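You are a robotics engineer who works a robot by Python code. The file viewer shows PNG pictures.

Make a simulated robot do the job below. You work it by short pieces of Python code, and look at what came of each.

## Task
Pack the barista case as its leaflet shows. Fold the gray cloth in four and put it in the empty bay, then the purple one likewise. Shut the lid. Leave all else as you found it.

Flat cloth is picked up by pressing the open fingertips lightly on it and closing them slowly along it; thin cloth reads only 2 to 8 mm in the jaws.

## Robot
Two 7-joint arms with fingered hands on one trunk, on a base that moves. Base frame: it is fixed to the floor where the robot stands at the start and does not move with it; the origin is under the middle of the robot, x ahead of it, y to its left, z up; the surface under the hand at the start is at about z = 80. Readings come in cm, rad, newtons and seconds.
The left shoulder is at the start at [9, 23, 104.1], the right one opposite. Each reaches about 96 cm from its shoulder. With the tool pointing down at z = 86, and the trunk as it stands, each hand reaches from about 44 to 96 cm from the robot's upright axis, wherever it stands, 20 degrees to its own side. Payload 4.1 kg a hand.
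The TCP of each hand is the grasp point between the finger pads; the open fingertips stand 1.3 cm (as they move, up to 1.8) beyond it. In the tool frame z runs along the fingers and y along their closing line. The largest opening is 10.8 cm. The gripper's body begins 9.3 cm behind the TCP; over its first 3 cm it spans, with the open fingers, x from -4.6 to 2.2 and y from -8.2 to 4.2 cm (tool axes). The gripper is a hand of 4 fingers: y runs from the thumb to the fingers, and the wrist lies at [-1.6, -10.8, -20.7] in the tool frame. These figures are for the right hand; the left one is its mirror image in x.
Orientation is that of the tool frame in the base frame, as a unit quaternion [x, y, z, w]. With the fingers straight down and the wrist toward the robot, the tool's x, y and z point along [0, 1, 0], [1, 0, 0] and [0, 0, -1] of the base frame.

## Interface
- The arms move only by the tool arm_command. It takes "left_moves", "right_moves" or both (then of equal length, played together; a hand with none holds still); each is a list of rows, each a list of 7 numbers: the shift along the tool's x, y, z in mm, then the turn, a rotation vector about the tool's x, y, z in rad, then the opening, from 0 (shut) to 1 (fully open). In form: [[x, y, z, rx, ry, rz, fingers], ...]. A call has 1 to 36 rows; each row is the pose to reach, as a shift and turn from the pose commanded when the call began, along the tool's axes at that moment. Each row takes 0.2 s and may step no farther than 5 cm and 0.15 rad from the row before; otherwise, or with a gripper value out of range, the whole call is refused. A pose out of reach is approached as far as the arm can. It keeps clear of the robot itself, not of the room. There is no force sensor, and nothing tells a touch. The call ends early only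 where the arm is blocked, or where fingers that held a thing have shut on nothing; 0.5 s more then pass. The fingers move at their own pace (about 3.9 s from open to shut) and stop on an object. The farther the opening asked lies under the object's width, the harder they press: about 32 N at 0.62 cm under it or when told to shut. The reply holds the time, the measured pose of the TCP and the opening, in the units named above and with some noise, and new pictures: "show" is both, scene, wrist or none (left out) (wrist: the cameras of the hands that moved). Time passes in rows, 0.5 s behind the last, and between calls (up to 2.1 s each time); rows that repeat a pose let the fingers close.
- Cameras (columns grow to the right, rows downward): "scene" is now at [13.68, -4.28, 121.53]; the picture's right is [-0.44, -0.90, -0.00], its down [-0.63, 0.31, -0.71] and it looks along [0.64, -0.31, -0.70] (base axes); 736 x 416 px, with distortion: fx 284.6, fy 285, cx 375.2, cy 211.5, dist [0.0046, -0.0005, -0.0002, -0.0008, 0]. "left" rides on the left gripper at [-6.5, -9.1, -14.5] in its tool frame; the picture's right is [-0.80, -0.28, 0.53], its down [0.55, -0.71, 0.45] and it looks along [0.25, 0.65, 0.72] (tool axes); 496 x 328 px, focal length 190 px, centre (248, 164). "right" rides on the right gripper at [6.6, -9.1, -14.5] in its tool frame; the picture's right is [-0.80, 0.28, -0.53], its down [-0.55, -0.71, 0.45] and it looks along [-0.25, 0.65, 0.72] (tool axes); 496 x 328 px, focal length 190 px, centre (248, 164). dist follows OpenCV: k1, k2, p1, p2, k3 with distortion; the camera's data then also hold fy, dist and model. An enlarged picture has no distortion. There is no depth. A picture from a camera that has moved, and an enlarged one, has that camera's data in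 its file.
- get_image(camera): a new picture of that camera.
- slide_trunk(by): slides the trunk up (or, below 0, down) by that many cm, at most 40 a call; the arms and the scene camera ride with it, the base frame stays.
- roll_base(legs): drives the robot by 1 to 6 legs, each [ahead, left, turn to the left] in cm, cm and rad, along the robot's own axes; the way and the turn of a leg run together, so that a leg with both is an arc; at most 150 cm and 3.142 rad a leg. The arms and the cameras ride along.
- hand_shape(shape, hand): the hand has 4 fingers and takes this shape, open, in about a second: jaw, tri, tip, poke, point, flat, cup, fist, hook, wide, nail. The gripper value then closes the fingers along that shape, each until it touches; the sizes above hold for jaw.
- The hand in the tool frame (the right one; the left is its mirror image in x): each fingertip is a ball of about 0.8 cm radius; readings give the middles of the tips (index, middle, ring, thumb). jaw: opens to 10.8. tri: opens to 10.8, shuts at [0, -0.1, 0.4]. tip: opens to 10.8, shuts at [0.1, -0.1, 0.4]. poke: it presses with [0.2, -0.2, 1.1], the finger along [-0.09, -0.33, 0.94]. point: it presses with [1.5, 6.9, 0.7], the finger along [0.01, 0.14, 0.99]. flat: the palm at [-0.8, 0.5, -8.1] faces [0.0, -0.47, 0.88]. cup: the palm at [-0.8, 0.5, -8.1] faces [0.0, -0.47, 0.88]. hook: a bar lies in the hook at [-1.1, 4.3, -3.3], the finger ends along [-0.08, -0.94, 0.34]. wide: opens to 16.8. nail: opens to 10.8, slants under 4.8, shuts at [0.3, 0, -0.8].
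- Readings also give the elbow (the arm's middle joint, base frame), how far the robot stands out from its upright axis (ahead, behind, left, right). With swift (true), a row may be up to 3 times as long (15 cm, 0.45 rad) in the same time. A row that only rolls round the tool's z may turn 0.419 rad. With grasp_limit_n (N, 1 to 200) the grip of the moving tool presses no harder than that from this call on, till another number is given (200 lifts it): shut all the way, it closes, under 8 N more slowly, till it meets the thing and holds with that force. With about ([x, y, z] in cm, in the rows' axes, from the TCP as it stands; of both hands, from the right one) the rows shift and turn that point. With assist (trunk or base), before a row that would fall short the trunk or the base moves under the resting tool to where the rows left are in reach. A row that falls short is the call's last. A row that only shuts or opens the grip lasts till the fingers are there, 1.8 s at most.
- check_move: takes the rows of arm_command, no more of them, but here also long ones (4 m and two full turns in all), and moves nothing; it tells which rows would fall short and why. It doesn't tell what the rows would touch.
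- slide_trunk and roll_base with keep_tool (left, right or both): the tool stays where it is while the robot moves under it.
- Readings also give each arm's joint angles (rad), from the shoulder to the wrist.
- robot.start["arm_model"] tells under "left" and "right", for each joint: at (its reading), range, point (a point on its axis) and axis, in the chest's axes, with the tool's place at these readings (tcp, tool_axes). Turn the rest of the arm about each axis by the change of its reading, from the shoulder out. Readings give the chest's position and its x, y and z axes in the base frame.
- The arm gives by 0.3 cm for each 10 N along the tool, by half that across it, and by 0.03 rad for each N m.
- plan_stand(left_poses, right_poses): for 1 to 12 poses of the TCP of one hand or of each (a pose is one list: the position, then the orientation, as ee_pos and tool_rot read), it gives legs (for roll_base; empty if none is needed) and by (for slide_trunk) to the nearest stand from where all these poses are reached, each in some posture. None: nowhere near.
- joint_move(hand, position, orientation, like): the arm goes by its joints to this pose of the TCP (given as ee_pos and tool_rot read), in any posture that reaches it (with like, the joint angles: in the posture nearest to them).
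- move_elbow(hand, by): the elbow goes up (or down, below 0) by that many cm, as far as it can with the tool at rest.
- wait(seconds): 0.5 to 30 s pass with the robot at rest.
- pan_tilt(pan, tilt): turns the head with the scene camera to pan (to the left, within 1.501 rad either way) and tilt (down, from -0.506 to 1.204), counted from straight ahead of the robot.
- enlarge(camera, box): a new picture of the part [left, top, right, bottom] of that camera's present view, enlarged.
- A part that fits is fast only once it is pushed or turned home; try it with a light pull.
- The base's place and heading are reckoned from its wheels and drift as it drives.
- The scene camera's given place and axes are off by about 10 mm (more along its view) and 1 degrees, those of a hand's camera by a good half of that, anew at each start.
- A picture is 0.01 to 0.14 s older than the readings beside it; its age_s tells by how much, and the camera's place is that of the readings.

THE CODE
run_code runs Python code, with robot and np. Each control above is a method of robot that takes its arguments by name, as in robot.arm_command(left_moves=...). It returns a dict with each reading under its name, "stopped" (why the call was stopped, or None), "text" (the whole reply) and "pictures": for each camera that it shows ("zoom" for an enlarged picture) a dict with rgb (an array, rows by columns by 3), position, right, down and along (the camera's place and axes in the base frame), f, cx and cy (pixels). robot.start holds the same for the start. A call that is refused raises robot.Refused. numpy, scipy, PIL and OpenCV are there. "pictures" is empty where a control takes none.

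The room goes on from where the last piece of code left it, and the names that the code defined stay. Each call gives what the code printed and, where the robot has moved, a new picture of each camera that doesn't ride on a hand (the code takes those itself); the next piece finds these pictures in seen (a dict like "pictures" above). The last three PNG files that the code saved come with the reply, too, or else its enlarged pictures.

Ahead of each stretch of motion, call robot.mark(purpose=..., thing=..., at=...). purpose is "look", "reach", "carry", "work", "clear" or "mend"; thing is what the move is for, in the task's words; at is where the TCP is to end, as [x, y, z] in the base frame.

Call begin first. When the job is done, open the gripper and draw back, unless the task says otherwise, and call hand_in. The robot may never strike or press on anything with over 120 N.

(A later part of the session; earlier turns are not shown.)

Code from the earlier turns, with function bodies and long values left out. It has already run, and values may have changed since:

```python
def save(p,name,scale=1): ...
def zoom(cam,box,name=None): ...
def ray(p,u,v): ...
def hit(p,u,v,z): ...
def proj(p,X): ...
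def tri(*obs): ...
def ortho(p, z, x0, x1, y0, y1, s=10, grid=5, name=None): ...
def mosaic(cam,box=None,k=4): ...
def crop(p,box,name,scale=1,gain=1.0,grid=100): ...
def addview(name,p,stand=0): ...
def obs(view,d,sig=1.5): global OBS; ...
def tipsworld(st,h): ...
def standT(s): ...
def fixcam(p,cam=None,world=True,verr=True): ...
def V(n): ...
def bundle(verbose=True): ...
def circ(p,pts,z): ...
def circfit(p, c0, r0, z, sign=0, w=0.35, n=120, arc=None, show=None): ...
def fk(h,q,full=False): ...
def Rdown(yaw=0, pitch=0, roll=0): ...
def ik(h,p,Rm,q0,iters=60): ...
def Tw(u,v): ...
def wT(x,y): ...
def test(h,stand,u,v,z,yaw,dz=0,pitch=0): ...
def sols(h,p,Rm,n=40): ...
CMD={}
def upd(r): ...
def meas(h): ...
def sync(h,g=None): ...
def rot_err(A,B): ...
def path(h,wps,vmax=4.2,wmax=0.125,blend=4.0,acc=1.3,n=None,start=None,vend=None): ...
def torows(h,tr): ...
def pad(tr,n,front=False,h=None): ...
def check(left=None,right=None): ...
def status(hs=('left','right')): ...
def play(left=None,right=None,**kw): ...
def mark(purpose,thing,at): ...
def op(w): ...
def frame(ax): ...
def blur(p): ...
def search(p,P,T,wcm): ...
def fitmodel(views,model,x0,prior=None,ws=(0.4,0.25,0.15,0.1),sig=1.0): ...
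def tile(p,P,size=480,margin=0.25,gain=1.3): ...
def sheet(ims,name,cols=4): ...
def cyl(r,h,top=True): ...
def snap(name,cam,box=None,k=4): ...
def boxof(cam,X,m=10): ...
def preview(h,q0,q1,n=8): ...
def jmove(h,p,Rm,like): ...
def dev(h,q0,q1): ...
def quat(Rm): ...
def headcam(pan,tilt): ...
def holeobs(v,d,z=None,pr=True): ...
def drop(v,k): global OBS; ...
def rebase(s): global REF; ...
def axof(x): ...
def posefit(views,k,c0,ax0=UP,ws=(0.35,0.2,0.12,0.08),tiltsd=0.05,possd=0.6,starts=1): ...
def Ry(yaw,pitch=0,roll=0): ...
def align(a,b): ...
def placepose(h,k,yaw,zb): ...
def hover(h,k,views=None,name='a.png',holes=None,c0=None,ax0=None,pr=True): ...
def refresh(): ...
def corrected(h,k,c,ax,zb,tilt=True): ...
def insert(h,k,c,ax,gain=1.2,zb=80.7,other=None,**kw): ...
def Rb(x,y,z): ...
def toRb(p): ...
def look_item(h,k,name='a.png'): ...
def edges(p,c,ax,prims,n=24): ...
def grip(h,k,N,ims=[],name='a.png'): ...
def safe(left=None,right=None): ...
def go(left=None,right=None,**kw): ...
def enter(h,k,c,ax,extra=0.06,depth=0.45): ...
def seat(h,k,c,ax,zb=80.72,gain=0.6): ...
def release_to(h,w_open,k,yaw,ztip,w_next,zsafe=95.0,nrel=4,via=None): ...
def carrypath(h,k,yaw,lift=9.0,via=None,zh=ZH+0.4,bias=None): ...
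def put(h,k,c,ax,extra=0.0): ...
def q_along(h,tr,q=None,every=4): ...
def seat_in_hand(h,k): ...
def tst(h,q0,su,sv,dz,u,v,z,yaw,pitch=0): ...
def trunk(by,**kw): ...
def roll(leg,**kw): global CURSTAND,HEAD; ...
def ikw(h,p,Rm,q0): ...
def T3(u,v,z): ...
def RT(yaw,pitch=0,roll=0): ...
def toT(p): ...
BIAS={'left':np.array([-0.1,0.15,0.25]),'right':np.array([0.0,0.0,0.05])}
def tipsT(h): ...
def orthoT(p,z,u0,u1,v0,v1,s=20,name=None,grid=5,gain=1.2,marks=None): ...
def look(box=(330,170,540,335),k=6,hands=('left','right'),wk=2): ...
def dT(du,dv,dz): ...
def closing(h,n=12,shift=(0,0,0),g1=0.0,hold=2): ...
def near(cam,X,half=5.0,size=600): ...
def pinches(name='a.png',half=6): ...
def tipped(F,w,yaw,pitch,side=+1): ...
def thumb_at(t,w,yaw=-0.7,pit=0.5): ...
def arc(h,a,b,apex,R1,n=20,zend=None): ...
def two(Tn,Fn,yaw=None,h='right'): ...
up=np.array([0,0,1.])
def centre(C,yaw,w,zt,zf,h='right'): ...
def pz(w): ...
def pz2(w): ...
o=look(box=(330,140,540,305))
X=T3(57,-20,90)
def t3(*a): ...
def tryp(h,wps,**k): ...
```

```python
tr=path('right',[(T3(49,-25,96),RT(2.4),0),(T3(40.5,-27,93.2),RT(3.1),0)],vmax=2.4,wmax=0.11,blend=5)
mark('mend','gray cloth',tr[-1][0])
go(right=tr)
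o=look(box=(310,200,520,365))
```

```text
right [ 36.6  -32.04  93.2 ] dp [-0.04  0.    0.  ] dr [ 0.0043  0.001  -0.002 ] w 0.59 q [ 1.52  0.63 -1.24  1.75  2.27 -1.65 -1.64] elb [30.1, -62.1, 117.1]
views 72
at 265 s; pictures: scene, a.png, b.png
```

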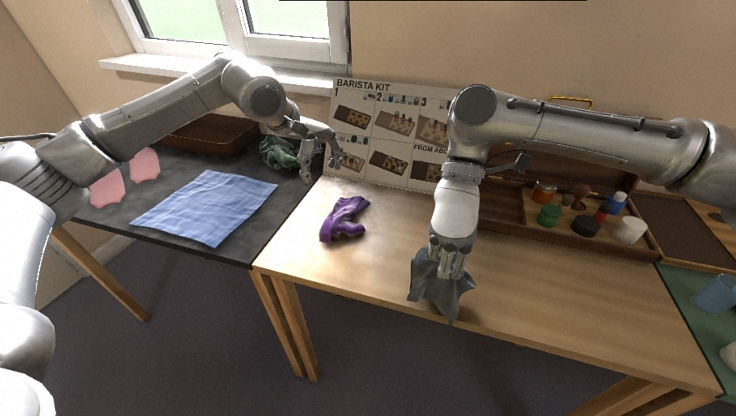

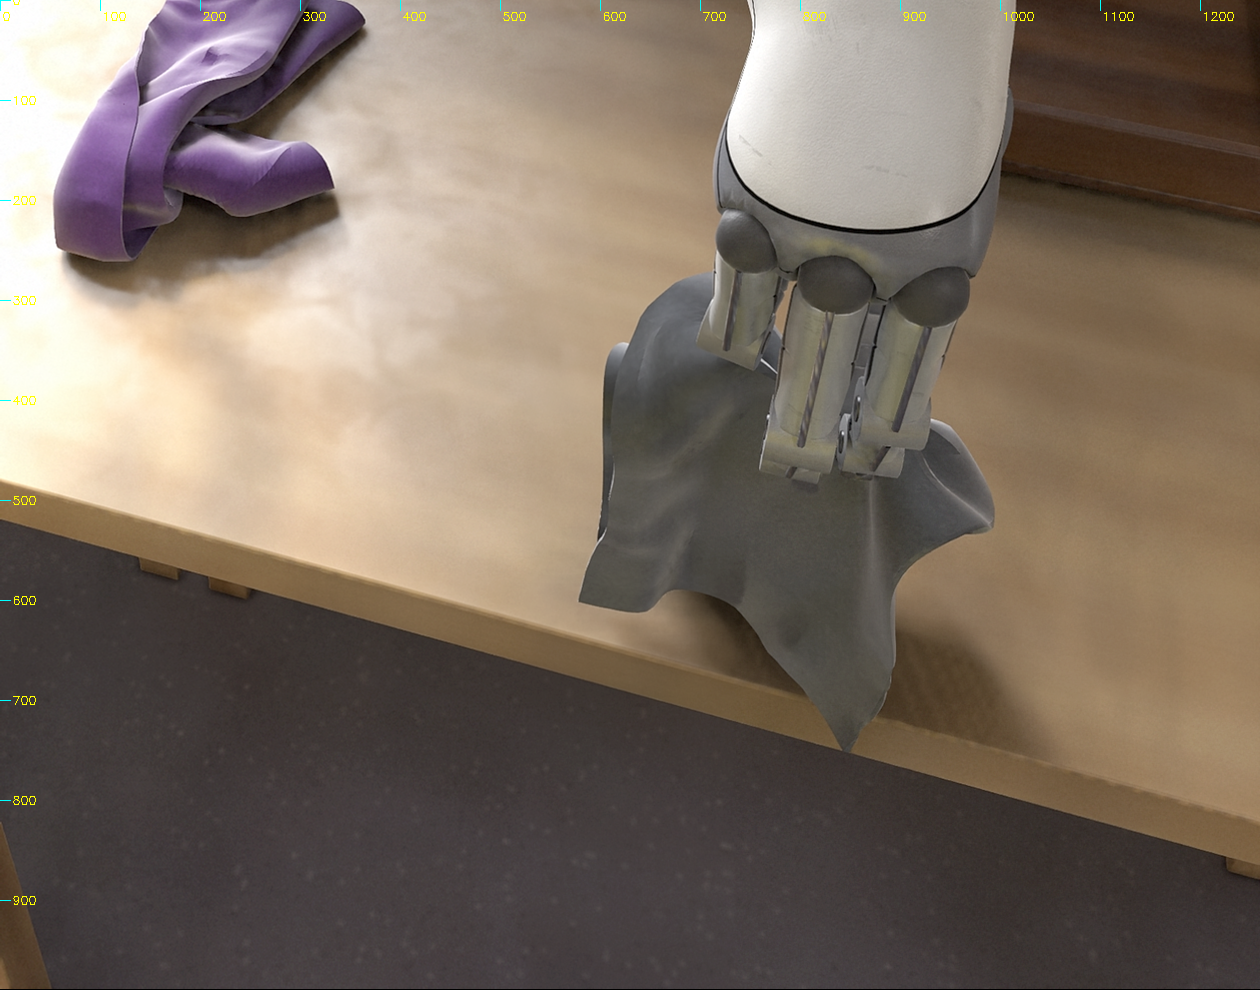

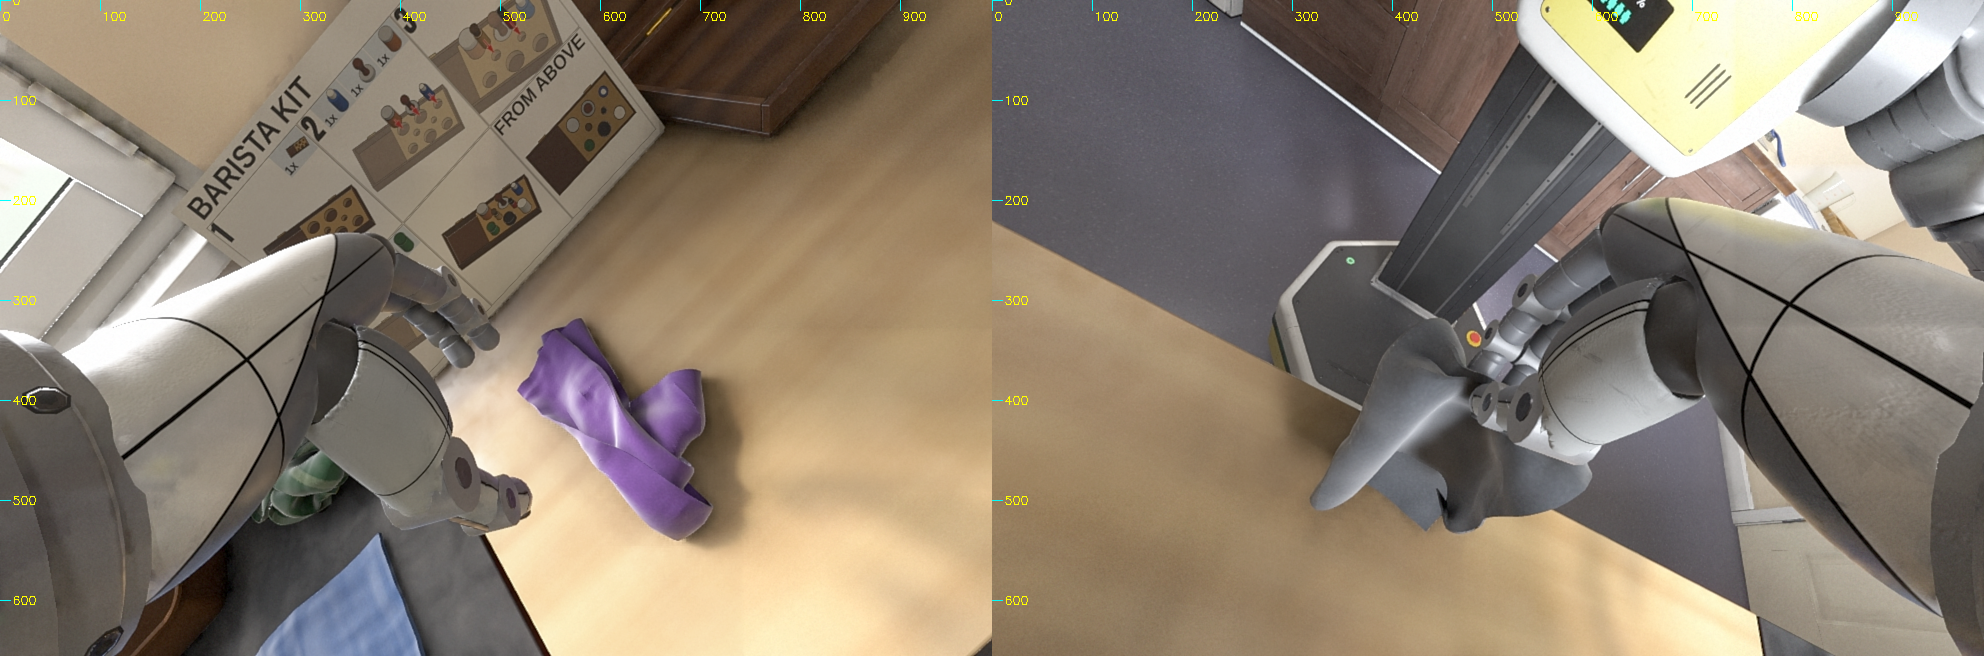

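```python
for uv in [(580,600),(645,610),(710,595),(770,655),(848,750),(610,345),(993,528)]:
    print(uv,[toT(hit(o['s'],*uv,z)).round(1).tolist() for z in (81,82,83)])
print(toT(hit(o['s'],700,665,80)).round(2))
sheet([near('right',T3(41,-27,85),11,size=900),near('scene',T3(41,-27,85),11,size=900)],'a.png',2)
```

```text
(580, 600) [[39.4, -20.7, 81.0], [38.8, -20.7, 82.0], [38.2, -20.8, 83.0]]
(645, 610) [[39.7, -22.9, 81.0], [39.1, -22.9, 82.0], [38.4, -22.9, 83.0]]
(710, 595) [[40.9, -24.9, 81.0], [40.3, -24.8, 82.0], [39.6, -24.8, 83.0]]
(770, 655) [[39.3, -27.1, 81.0], [38.6, -27.0, 82.0], [38.0, -27.0, 83.0]]
(848, 750) [[36.7, -29.9, 81.0], [36.1, -29.8, 82.0], [35.5, -29.6, 83.0]]
(610, 345) [[50.7, -19.5, 81.0], [49.9, -19.6, 82.0], [49.0, -19.6, 83.0]]
(993, 528) [[46.5, -34.1, 81.0], [45.7, -33.9, 82.0], [45.0, -33.7, 83.0]]
[ 38.84 -24.99  80.  ]
at 265 s; pictures: a.png
```

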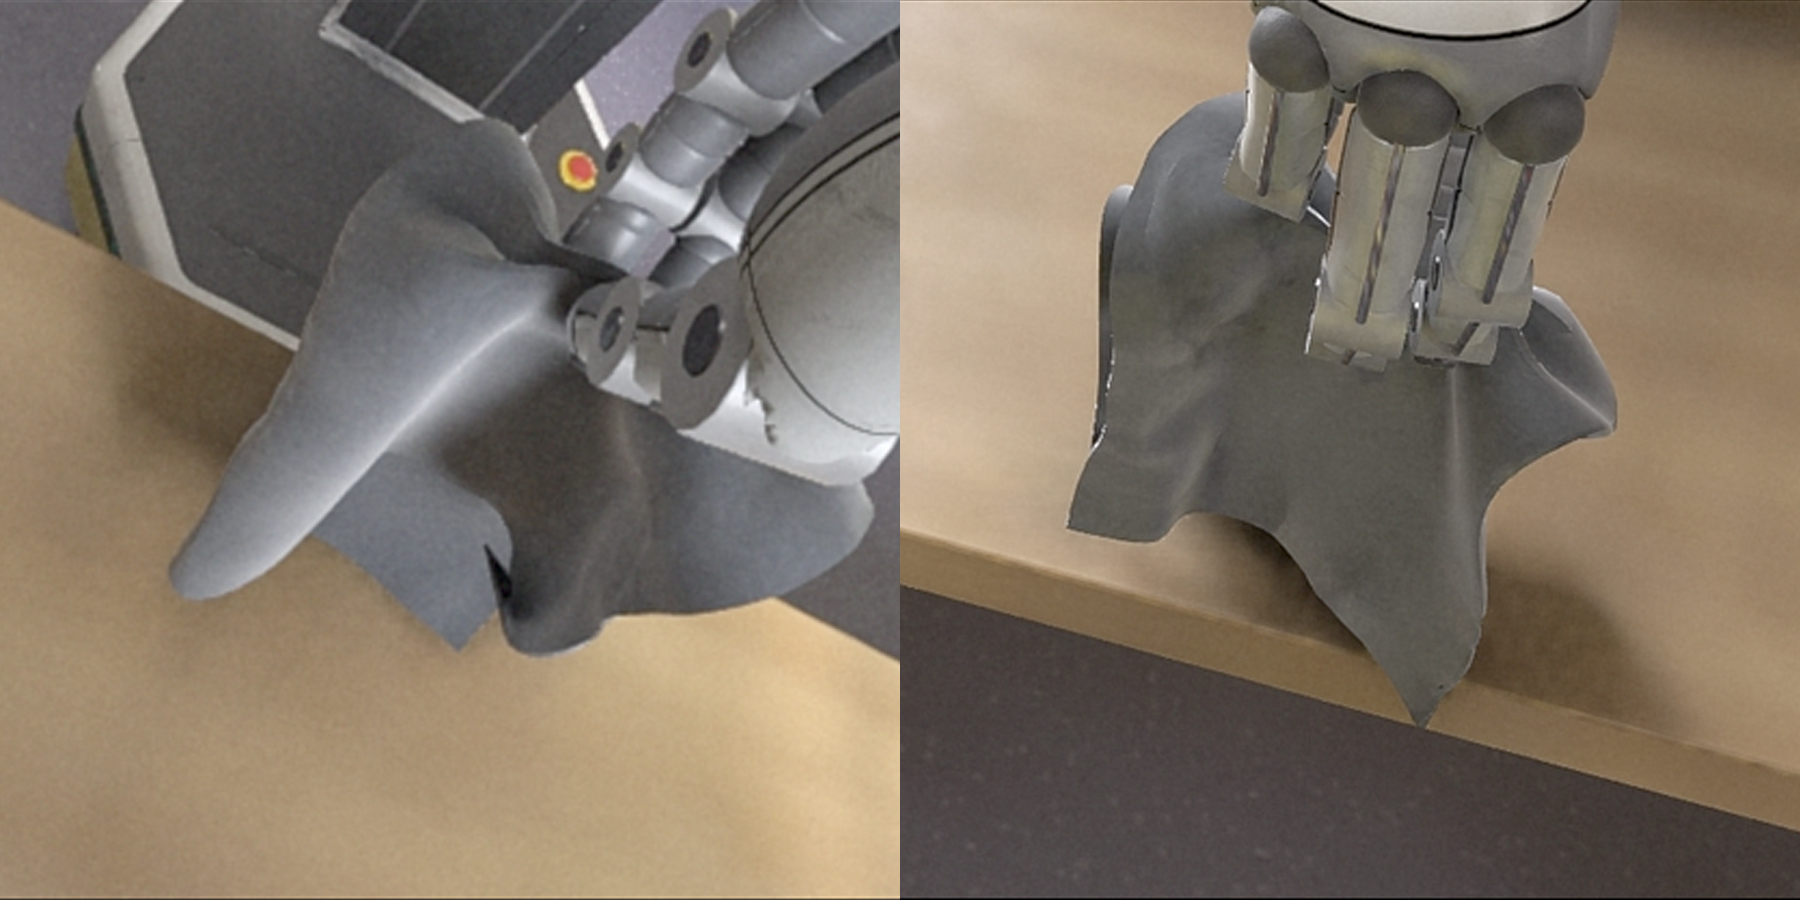

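```python
tr=path('right',[(T3(38.0,-27,93.0),None,0),(T3(38.2,-27,88.5),None,0),(T3(41.5,-27,85.3),None,0),(T3(46.0,-27,83.4),None,0)],vmax=1.0,blend=1.5)
go(right=tr)
o=look(box=(310,200,520,365))
```

```text
right [ 42.08 -32.76  83.38] dp [-0.01  0.   -0.02] dr [ 0.0031  0.0026 -0.0048] w 0.59 q [ 1.41  0.5  -1.32  1.49  2.11 -1.66 -1.84] elb [31.0, -59.0, 111.2]
views 73
at 269 s; pictures: scene, a.png, b.png
```

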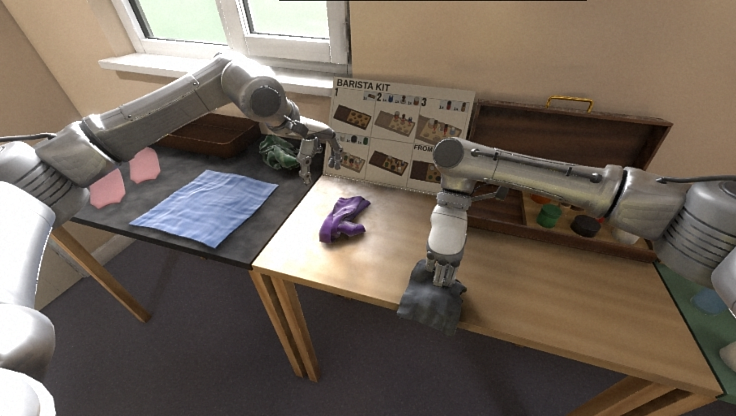

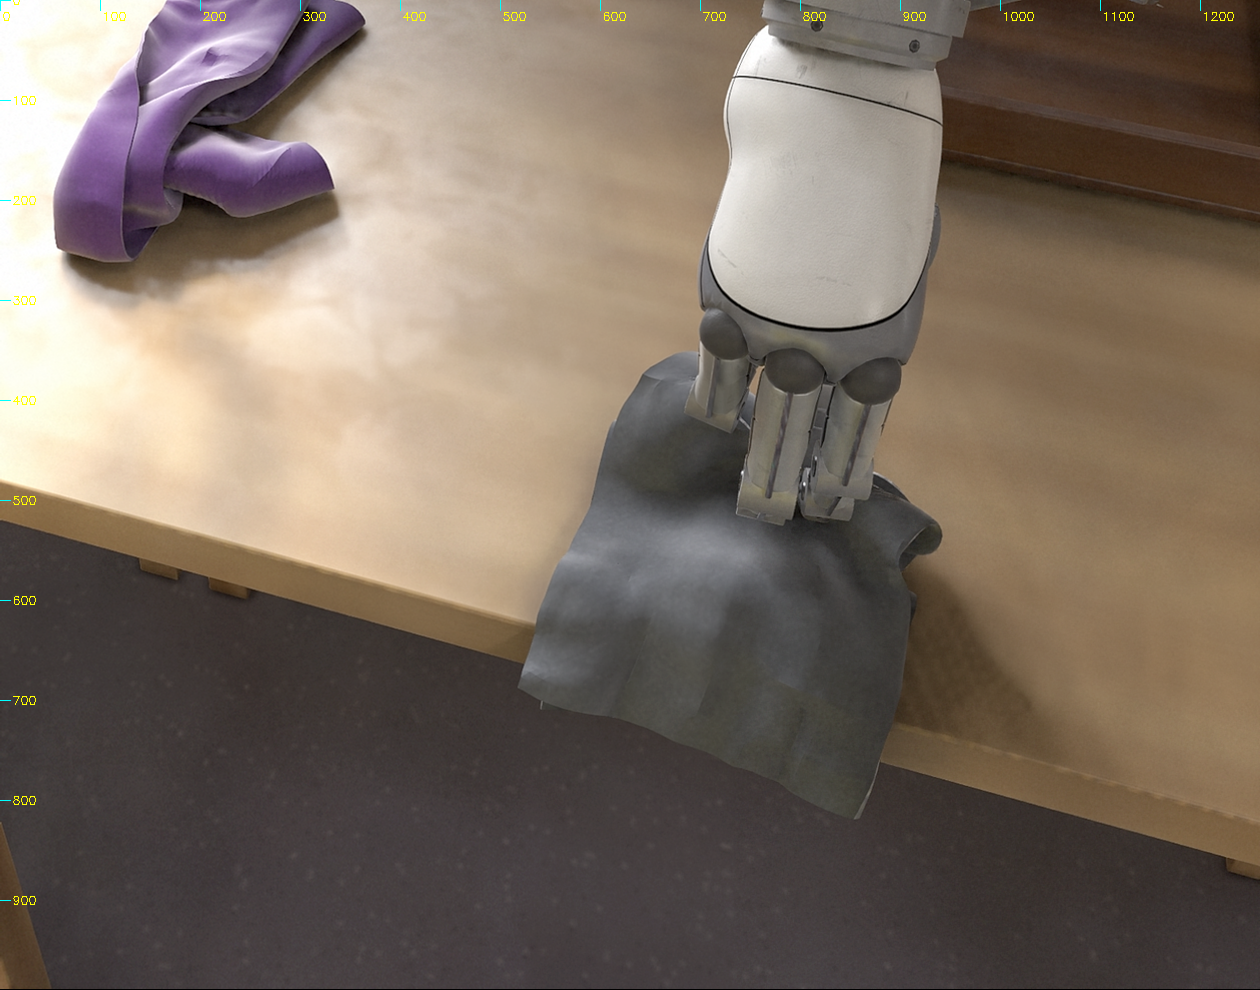

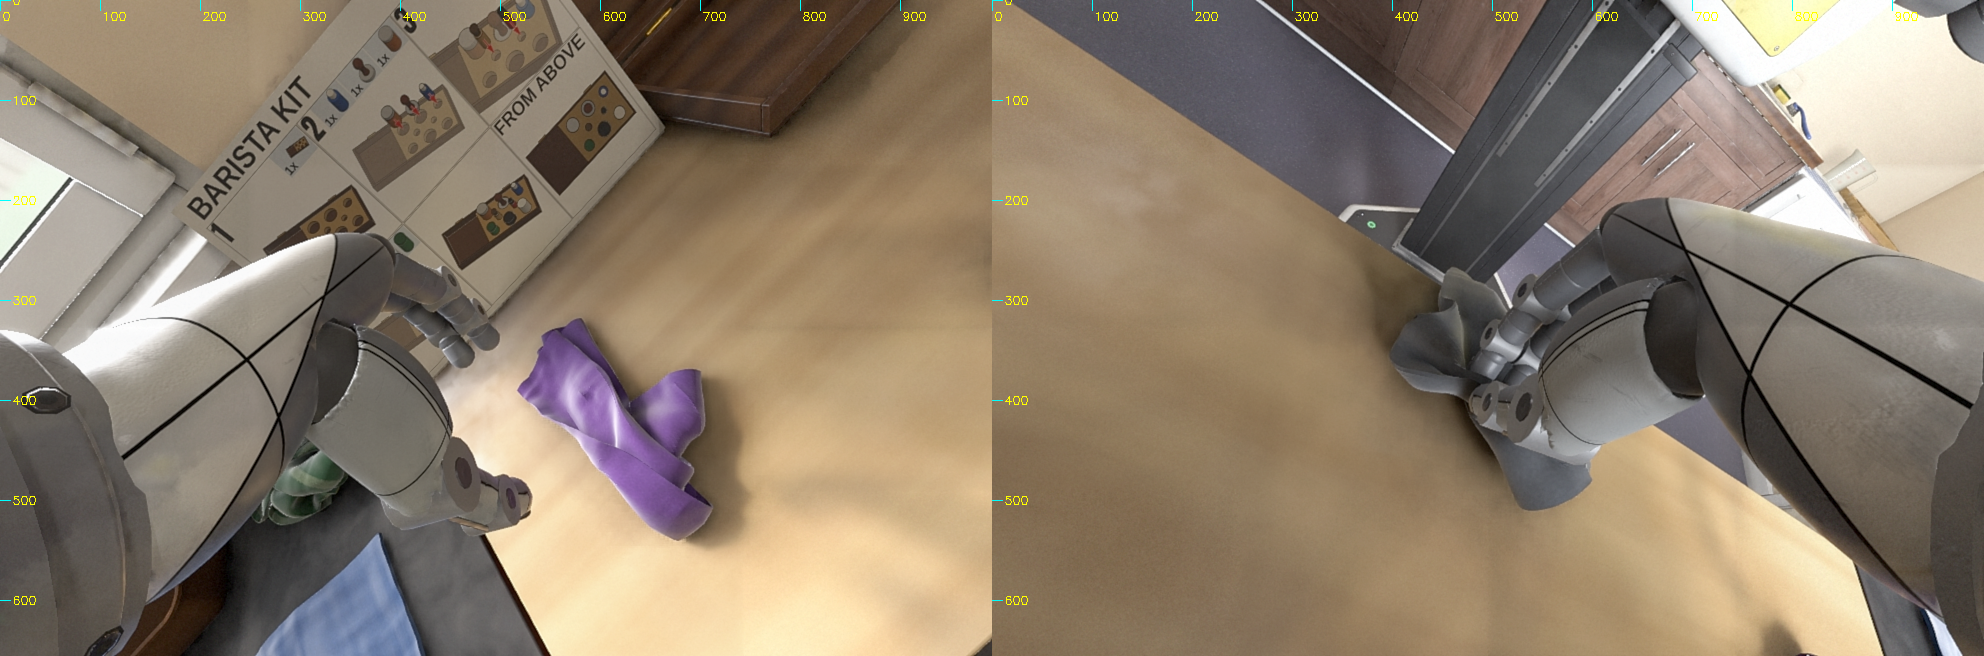

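```python
def thumbpose(h,Tn,w,yaw,pitch,roll=0):
    Rm=RT(yaw,pitch,roll); sx=1 if h=='right' else -1
    return (T3(*Tn)-Rm@np.array([sx*(0.1-0.8*w/10.8),-(w/2+0.8),0.28])-BIAS[h],Rm,op(w))
for uv in [(520,686),(690,745),(858,818)]: print(uv,[toT(hit(o['s'],*uv,z)).round(1).tolist() for z in (78,79,80)])
a=thumbpose('left',(33.0,-17.3,79.5),4.6,-0.7,0.55)
tl=path('left',[(T3(42,-10,93),RT(-0.6,0.25),op(5)),(a[0]+up*3+dT(-0.5,0.5,0),a[1],a[2]),a],vmax=3.5)
tr=path('right',[(T3(47.3,-27,83.0),None,0)],vmax=0.5)
mark('reach','gray cloth',a[0])
go(left=tl,right=tr)
print(tipsT('left'))
o=look(box=(310,200,520,365))
```

```text
(520, 686) [[37.5, -19.2, 78.0], [36.9, -19.3, 79.0], [36.4, -19.4, 80.0]]
(690, 745) [[37.1, -25.2, 78.0], [36.5, -25.1, 79.0], [36.0, -25.1, 80.0]]
(858, 818) [[36.2, -30.8, 78.0], [35.6, -30.7, 79.0], [35.1, -30.5, 80.0]]
left [ 31.84 -23.38  81.23] dp [-0.23  0.23  0.12] dr [ 0.0075  0.0001 -0.004 ] w 4.62 q [ 0.2   0.84 -0.6   2.45 -2.8   0.82 -2.63] elb [11.3, 24.5, 87.4]
right [ 43.29 -32.93  83.01] dp [-0.09 -0.    0.01] dr [ 0.0015  0.0013 -0.0048] w 0.59 q [ 1.41  0.48 -1.32  1.42  2.1  -1.68 -1.88] elb [31.2, -58.1, 110.9]
[[ 36.15 -21.58  82.52]
 [ 37.34 -20.19  82.5 ]
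 [ 32.92 -17.21  79.29]]
views 74
at 272 s; pictures: scene, a.png, b.png
```

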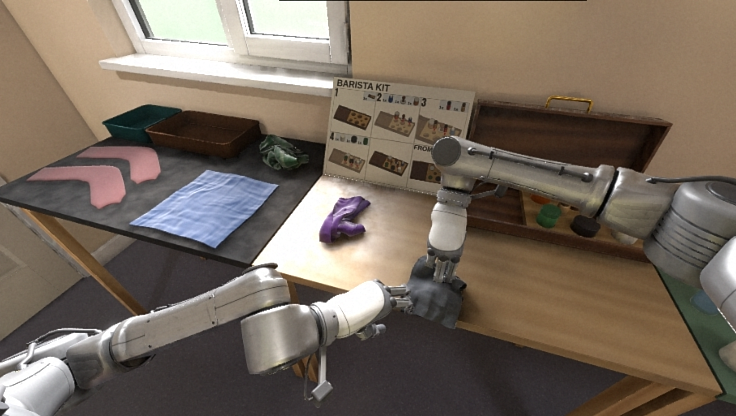

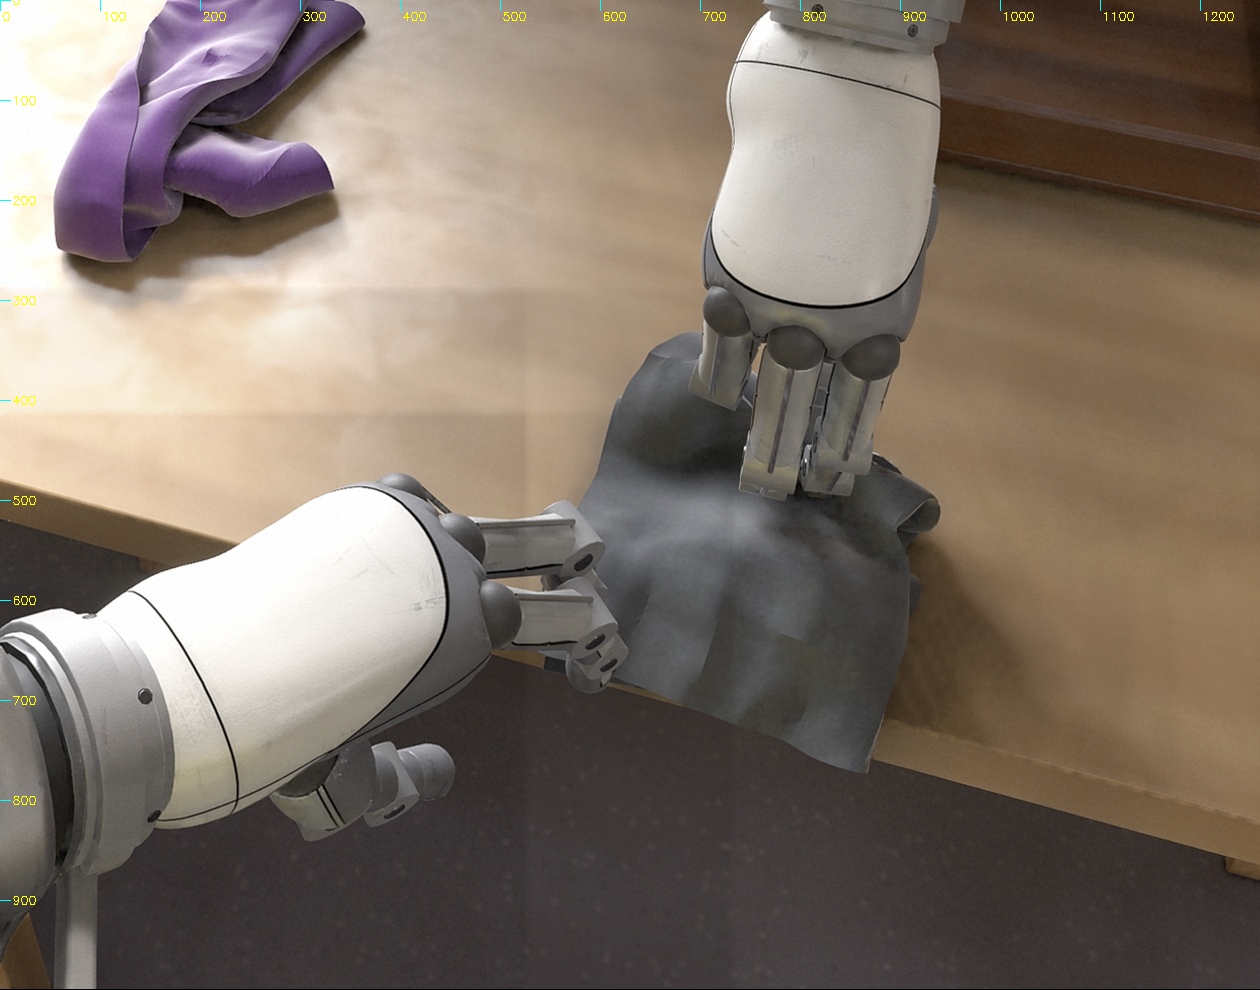

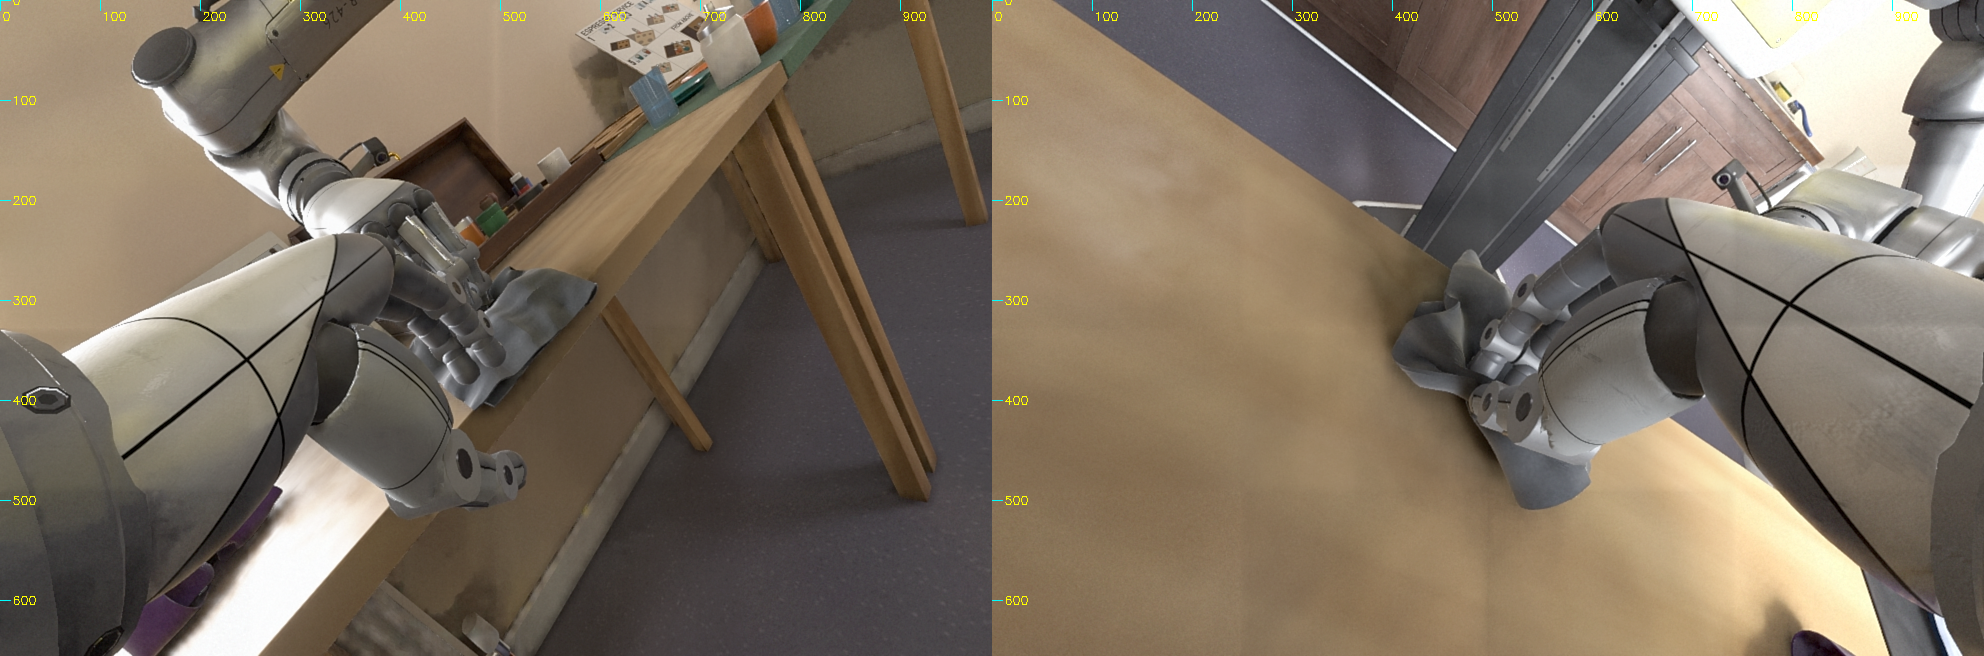

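```python
A=snap('gA','left',[215,120,315,220],9); B=snap('gB','scene',[390,280,470,340],12)
sheet([crop(A,[0,0,A['rgb'].shape[1],A['rgb'].shape[0]],None,gain=1.5),crop(B,[0,0,B['rgb'].shape[1],B['rgb'].shape[0]],None,gain=1.5)],'a.png',2)
print(A['rgb'].shape,B['rgb'].shape, toT(A['position']).round(1))
print(t3((o['s'],867,772),(o['l'],598,287)))
```

```text
Traceback (most recent call last):
  File "code112", line 2, in <module>
    sheet([crop(A,[0,0,A['rgb'].shape[1],A['rgb'].shape[0]],None,gain=1.5),crop(B,[0,0,B['rgb'].shape[1],B['rgb'].shape[0]],None,gain=1.5)],'a.png',2)
    ~~~~~^^^^^^^^^^^^^^^^^^^^^^^^^^^^^^^^^^^^^^^^^^^^^^^^^^^^^^^^^^^^^^^^^^^^^^^^^^^^^^^^^^^^^^^^^^^^^^^^^^^^^^^^^^^^^^^^^^^^^^^^^^^^^^^^^^^^^^^^^^^^^
  File "code13", line 50, in sheet
    Image.fromarray(np.vstack([np.hstack(ims[i:i+cols]) for i in range(0,len(ims),cols)])).save(name)
                               ~~~~~~~~~^^^^^^^^^^^^^^^
ValueError: all the input array dimensions except for the concatenation axis must match exactly, but along dimension 0, the array at index 0 has size 900 and the array at index 1 has size 720
at 272 s; pictures: 2200_zoom.png, 2201_zoom.png, 2202_zoom.png
```

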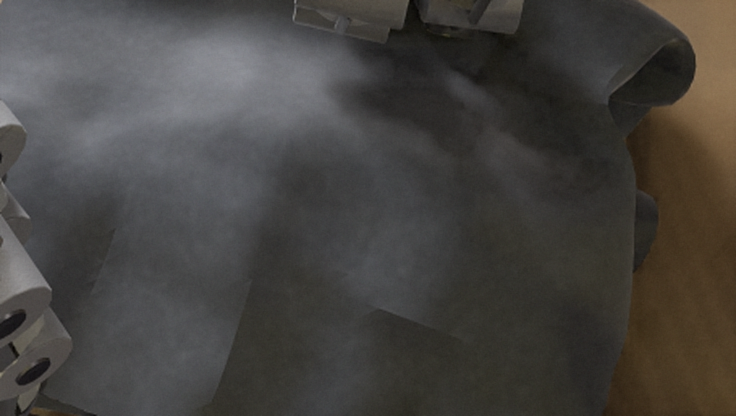

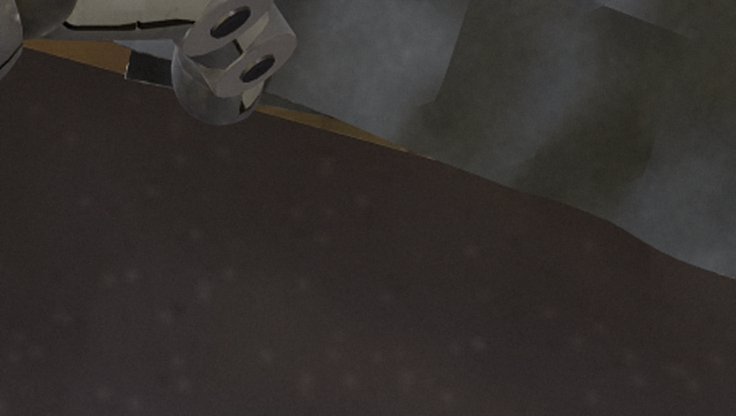

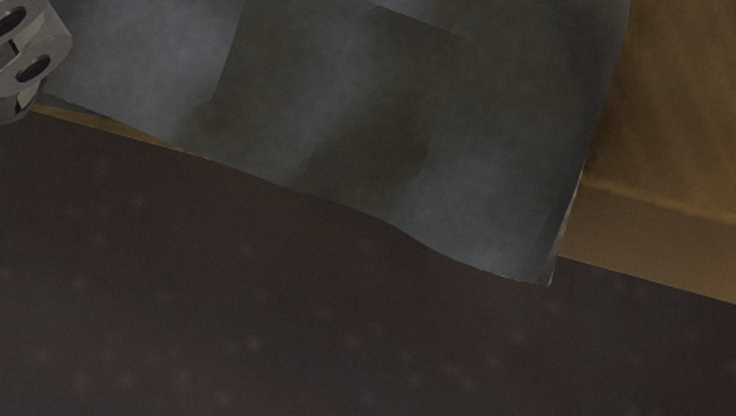

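```python
crop(A,[0,0,A['rgb'].shape[1],A['rgb'].shape[0]],'a.png',gain=1.5);crop(B,[0,0,B['rgb'].shape[1],B['rgb'].shape[0]],'b.png',gain=1.5)
print(A['rgb'].shape,B['rgb'].shape, toT(A['position']).round(1))
print(t3((o['s'],867,772),(o['l'],598,287)))
```

```text
(900, 900, 3) (720, 960, 3) [ 17.8 -14.2  89.2]
(array([ 36.71, -30.75,  79.89]), [0.02, 0.02])
at 272 s; pictures: a.png, b.png
```

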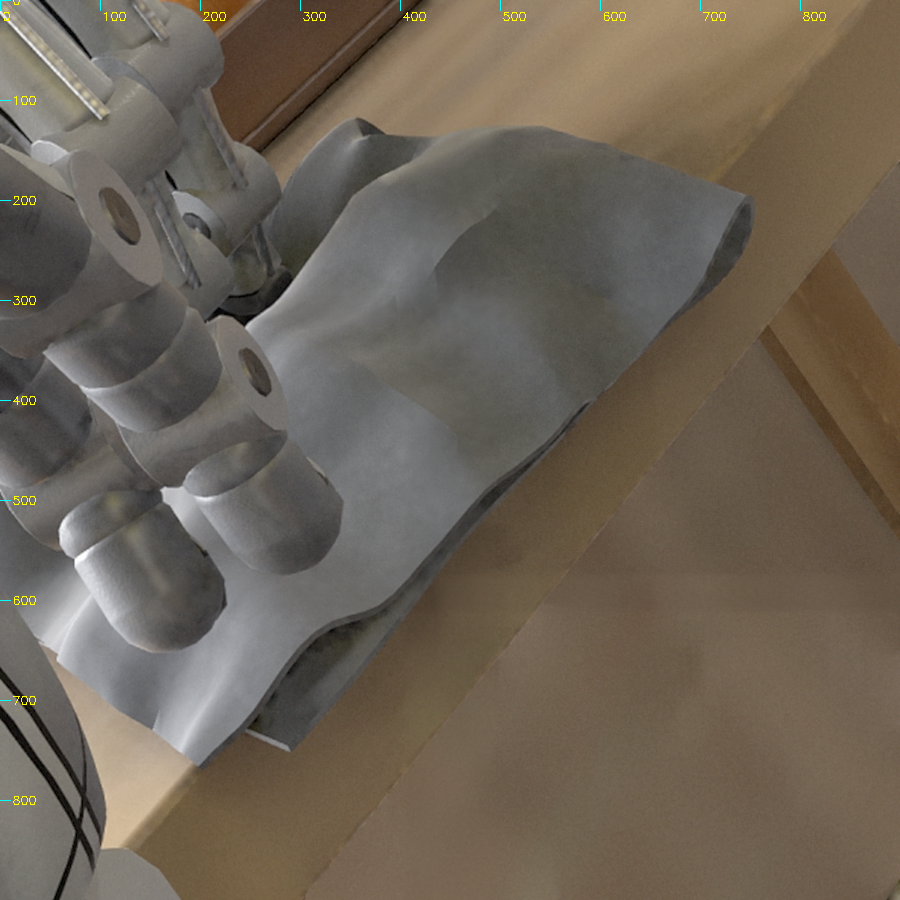

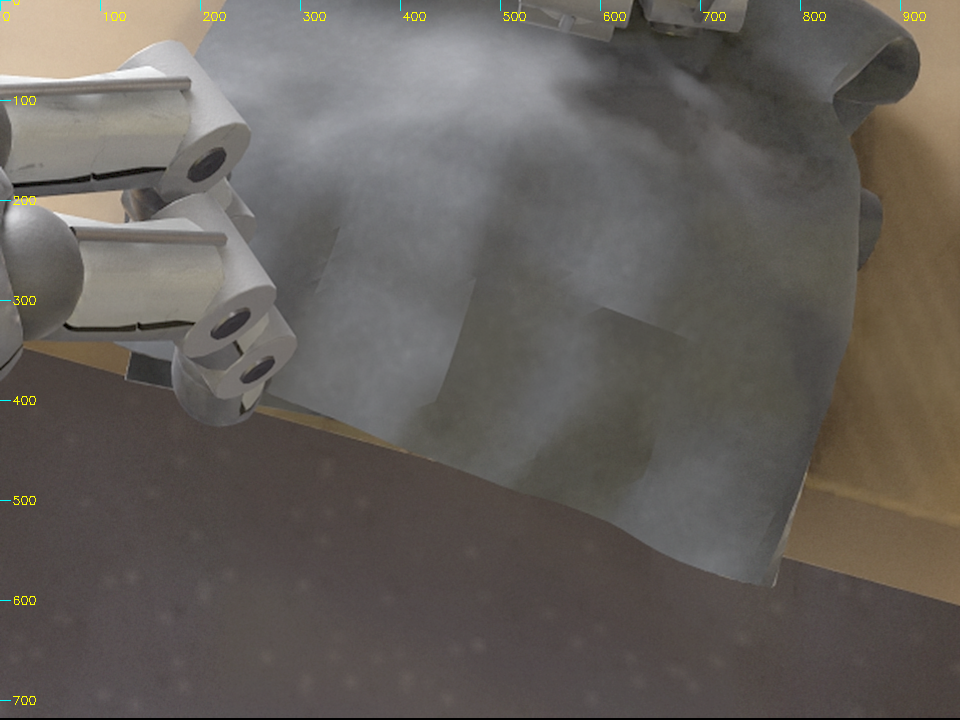

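```python
print(t3((A,290,750),(B,125,380)),t3((A,202,766),(B,112,342)))
for uv in [(202,766),(320,630),(380,605),(480,495),(590,402),(750,198),(60,660)]:
    print(uv,[toT(hit(A,*uv,z)).round(1).tolist() for z in (79.5,80,80.5)])
for uv in [(270,392),(400,445),(600,520),(775,585)]:
    print(uv,[toT(hit(B,*uv,z)).round(1).tolist() for z in (79.5,80,80.5)])
```

```text
(array([ 37.29, -19.95,  79.67]), [0.0, 0.0]) (array([ 37.78, -19.35,  80.11]), [0.28, 0.28])
(202, 766) [[39.4, -19.5, 79.5], [38.3, -19.2, 80.0], [37.2, -18.9, 80.5]]
(320, 630) [[39.4, -22.1, 79.5], [38.3, -21.7, 80.0], [37.2, -21.3, 80.5]]
(380, 605) [[38.5, -22.7, 79.5], [37.4, -22.2, 80.0], [36.3, -21.8, 80.5]]
(480, 495) [[38.3, -25.0, 79.5], [37.3, -24.4, 80.0], [36.2, -23.9, 80.5]]
(590, 402) [[37.6, -26.9, 79.5], [36.6, -26.3, 80.0], [35.5, -25.6, 80.5]]
(750, 198) [[38.0, -31.9, 79.5], [36.9, -31.0, 80.0], [35.9, -30.1, 80.5]]
(60, 660) [[47.2, -20.7, 79.5], [45.7, -20.4, 80.0], [44.2, -20.1, 80.5]]
(270, 392) [[37.9, -22.3, 79.5], [37.6, -22.3, 80.0], [37.3, -22.4, 80.5]]
(400, 445) [[37.6, -24.6, 79.5], [37.3, -24.6, 80.0], [37.0, -24.6, 80.5]]
(600, 520) [[37.2, -28.0, 79.5], [36.9, -27.9, 80.0], [36.6, -27.9, 80.5]]
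(775, 585) [[36.9, -30.8, 79.5], [36.6, -30.7, 80.0], [36.4, -30.7, 80.5]]
at 272 s; pictures: none, as the robot has not moved
```

```python
pr,Rr,gr=CMD['right']
p1=T3(46.6,-27,82.7)
tr=path('right',[(p1,RT(3.14),0)],vmax=0.5)
tr+=[(p1,RT(3.14),op(w)) for w in (1.2,1.8,2.4)]
a=thumbpose('right',(33.0,-33.5,79.5),5.2,0.7,0.55)
tr+=path('right',[(p1+up*5,RT(3.1),op(3.5),1.6),(T3(44,-36,90),RT(1.9,0.1),op(4.5)),(a[0]+up*3+dT(0,-1.0,0),RT(0.85,0.5),a[2]),a],start=tr[-1],vmax=3.0,wmax=0.135)
print(len(tr))
mark('reach','gray cloth',a[0])
go(right=tr)
print(tipsT('right'))
o=look(box=(310,200,520,365))
A=snap('gA','left',[215,120,315,220],9); B=snap('gB','right',[181,120,281,220],9)
sheet([crop(A,[0,0,900,900],None,gain=1.5),crop(B,[0,0,900,900],None,gain=1.5)],'c.png',2)
```

```text
29
right [ 30.47 -35.93  81.4 ] dp [-0.05 -0.14 -0.07] dr [ 0.0001 -0.0021  0.0022] w 5.18 q [ 0.18  0.84 -1.04  2.45 -0.3  -0.8   0.92] elb [-3.4, -75.8, 86.4]
[[ 36.58 -28.9   82.78]
 [ 37.79 -30.37  82.86]
 [ 32.93 -33.75  79.3 ]]
views 75
at 279 s; pictures: scene, a.png, b.png, c.png
```

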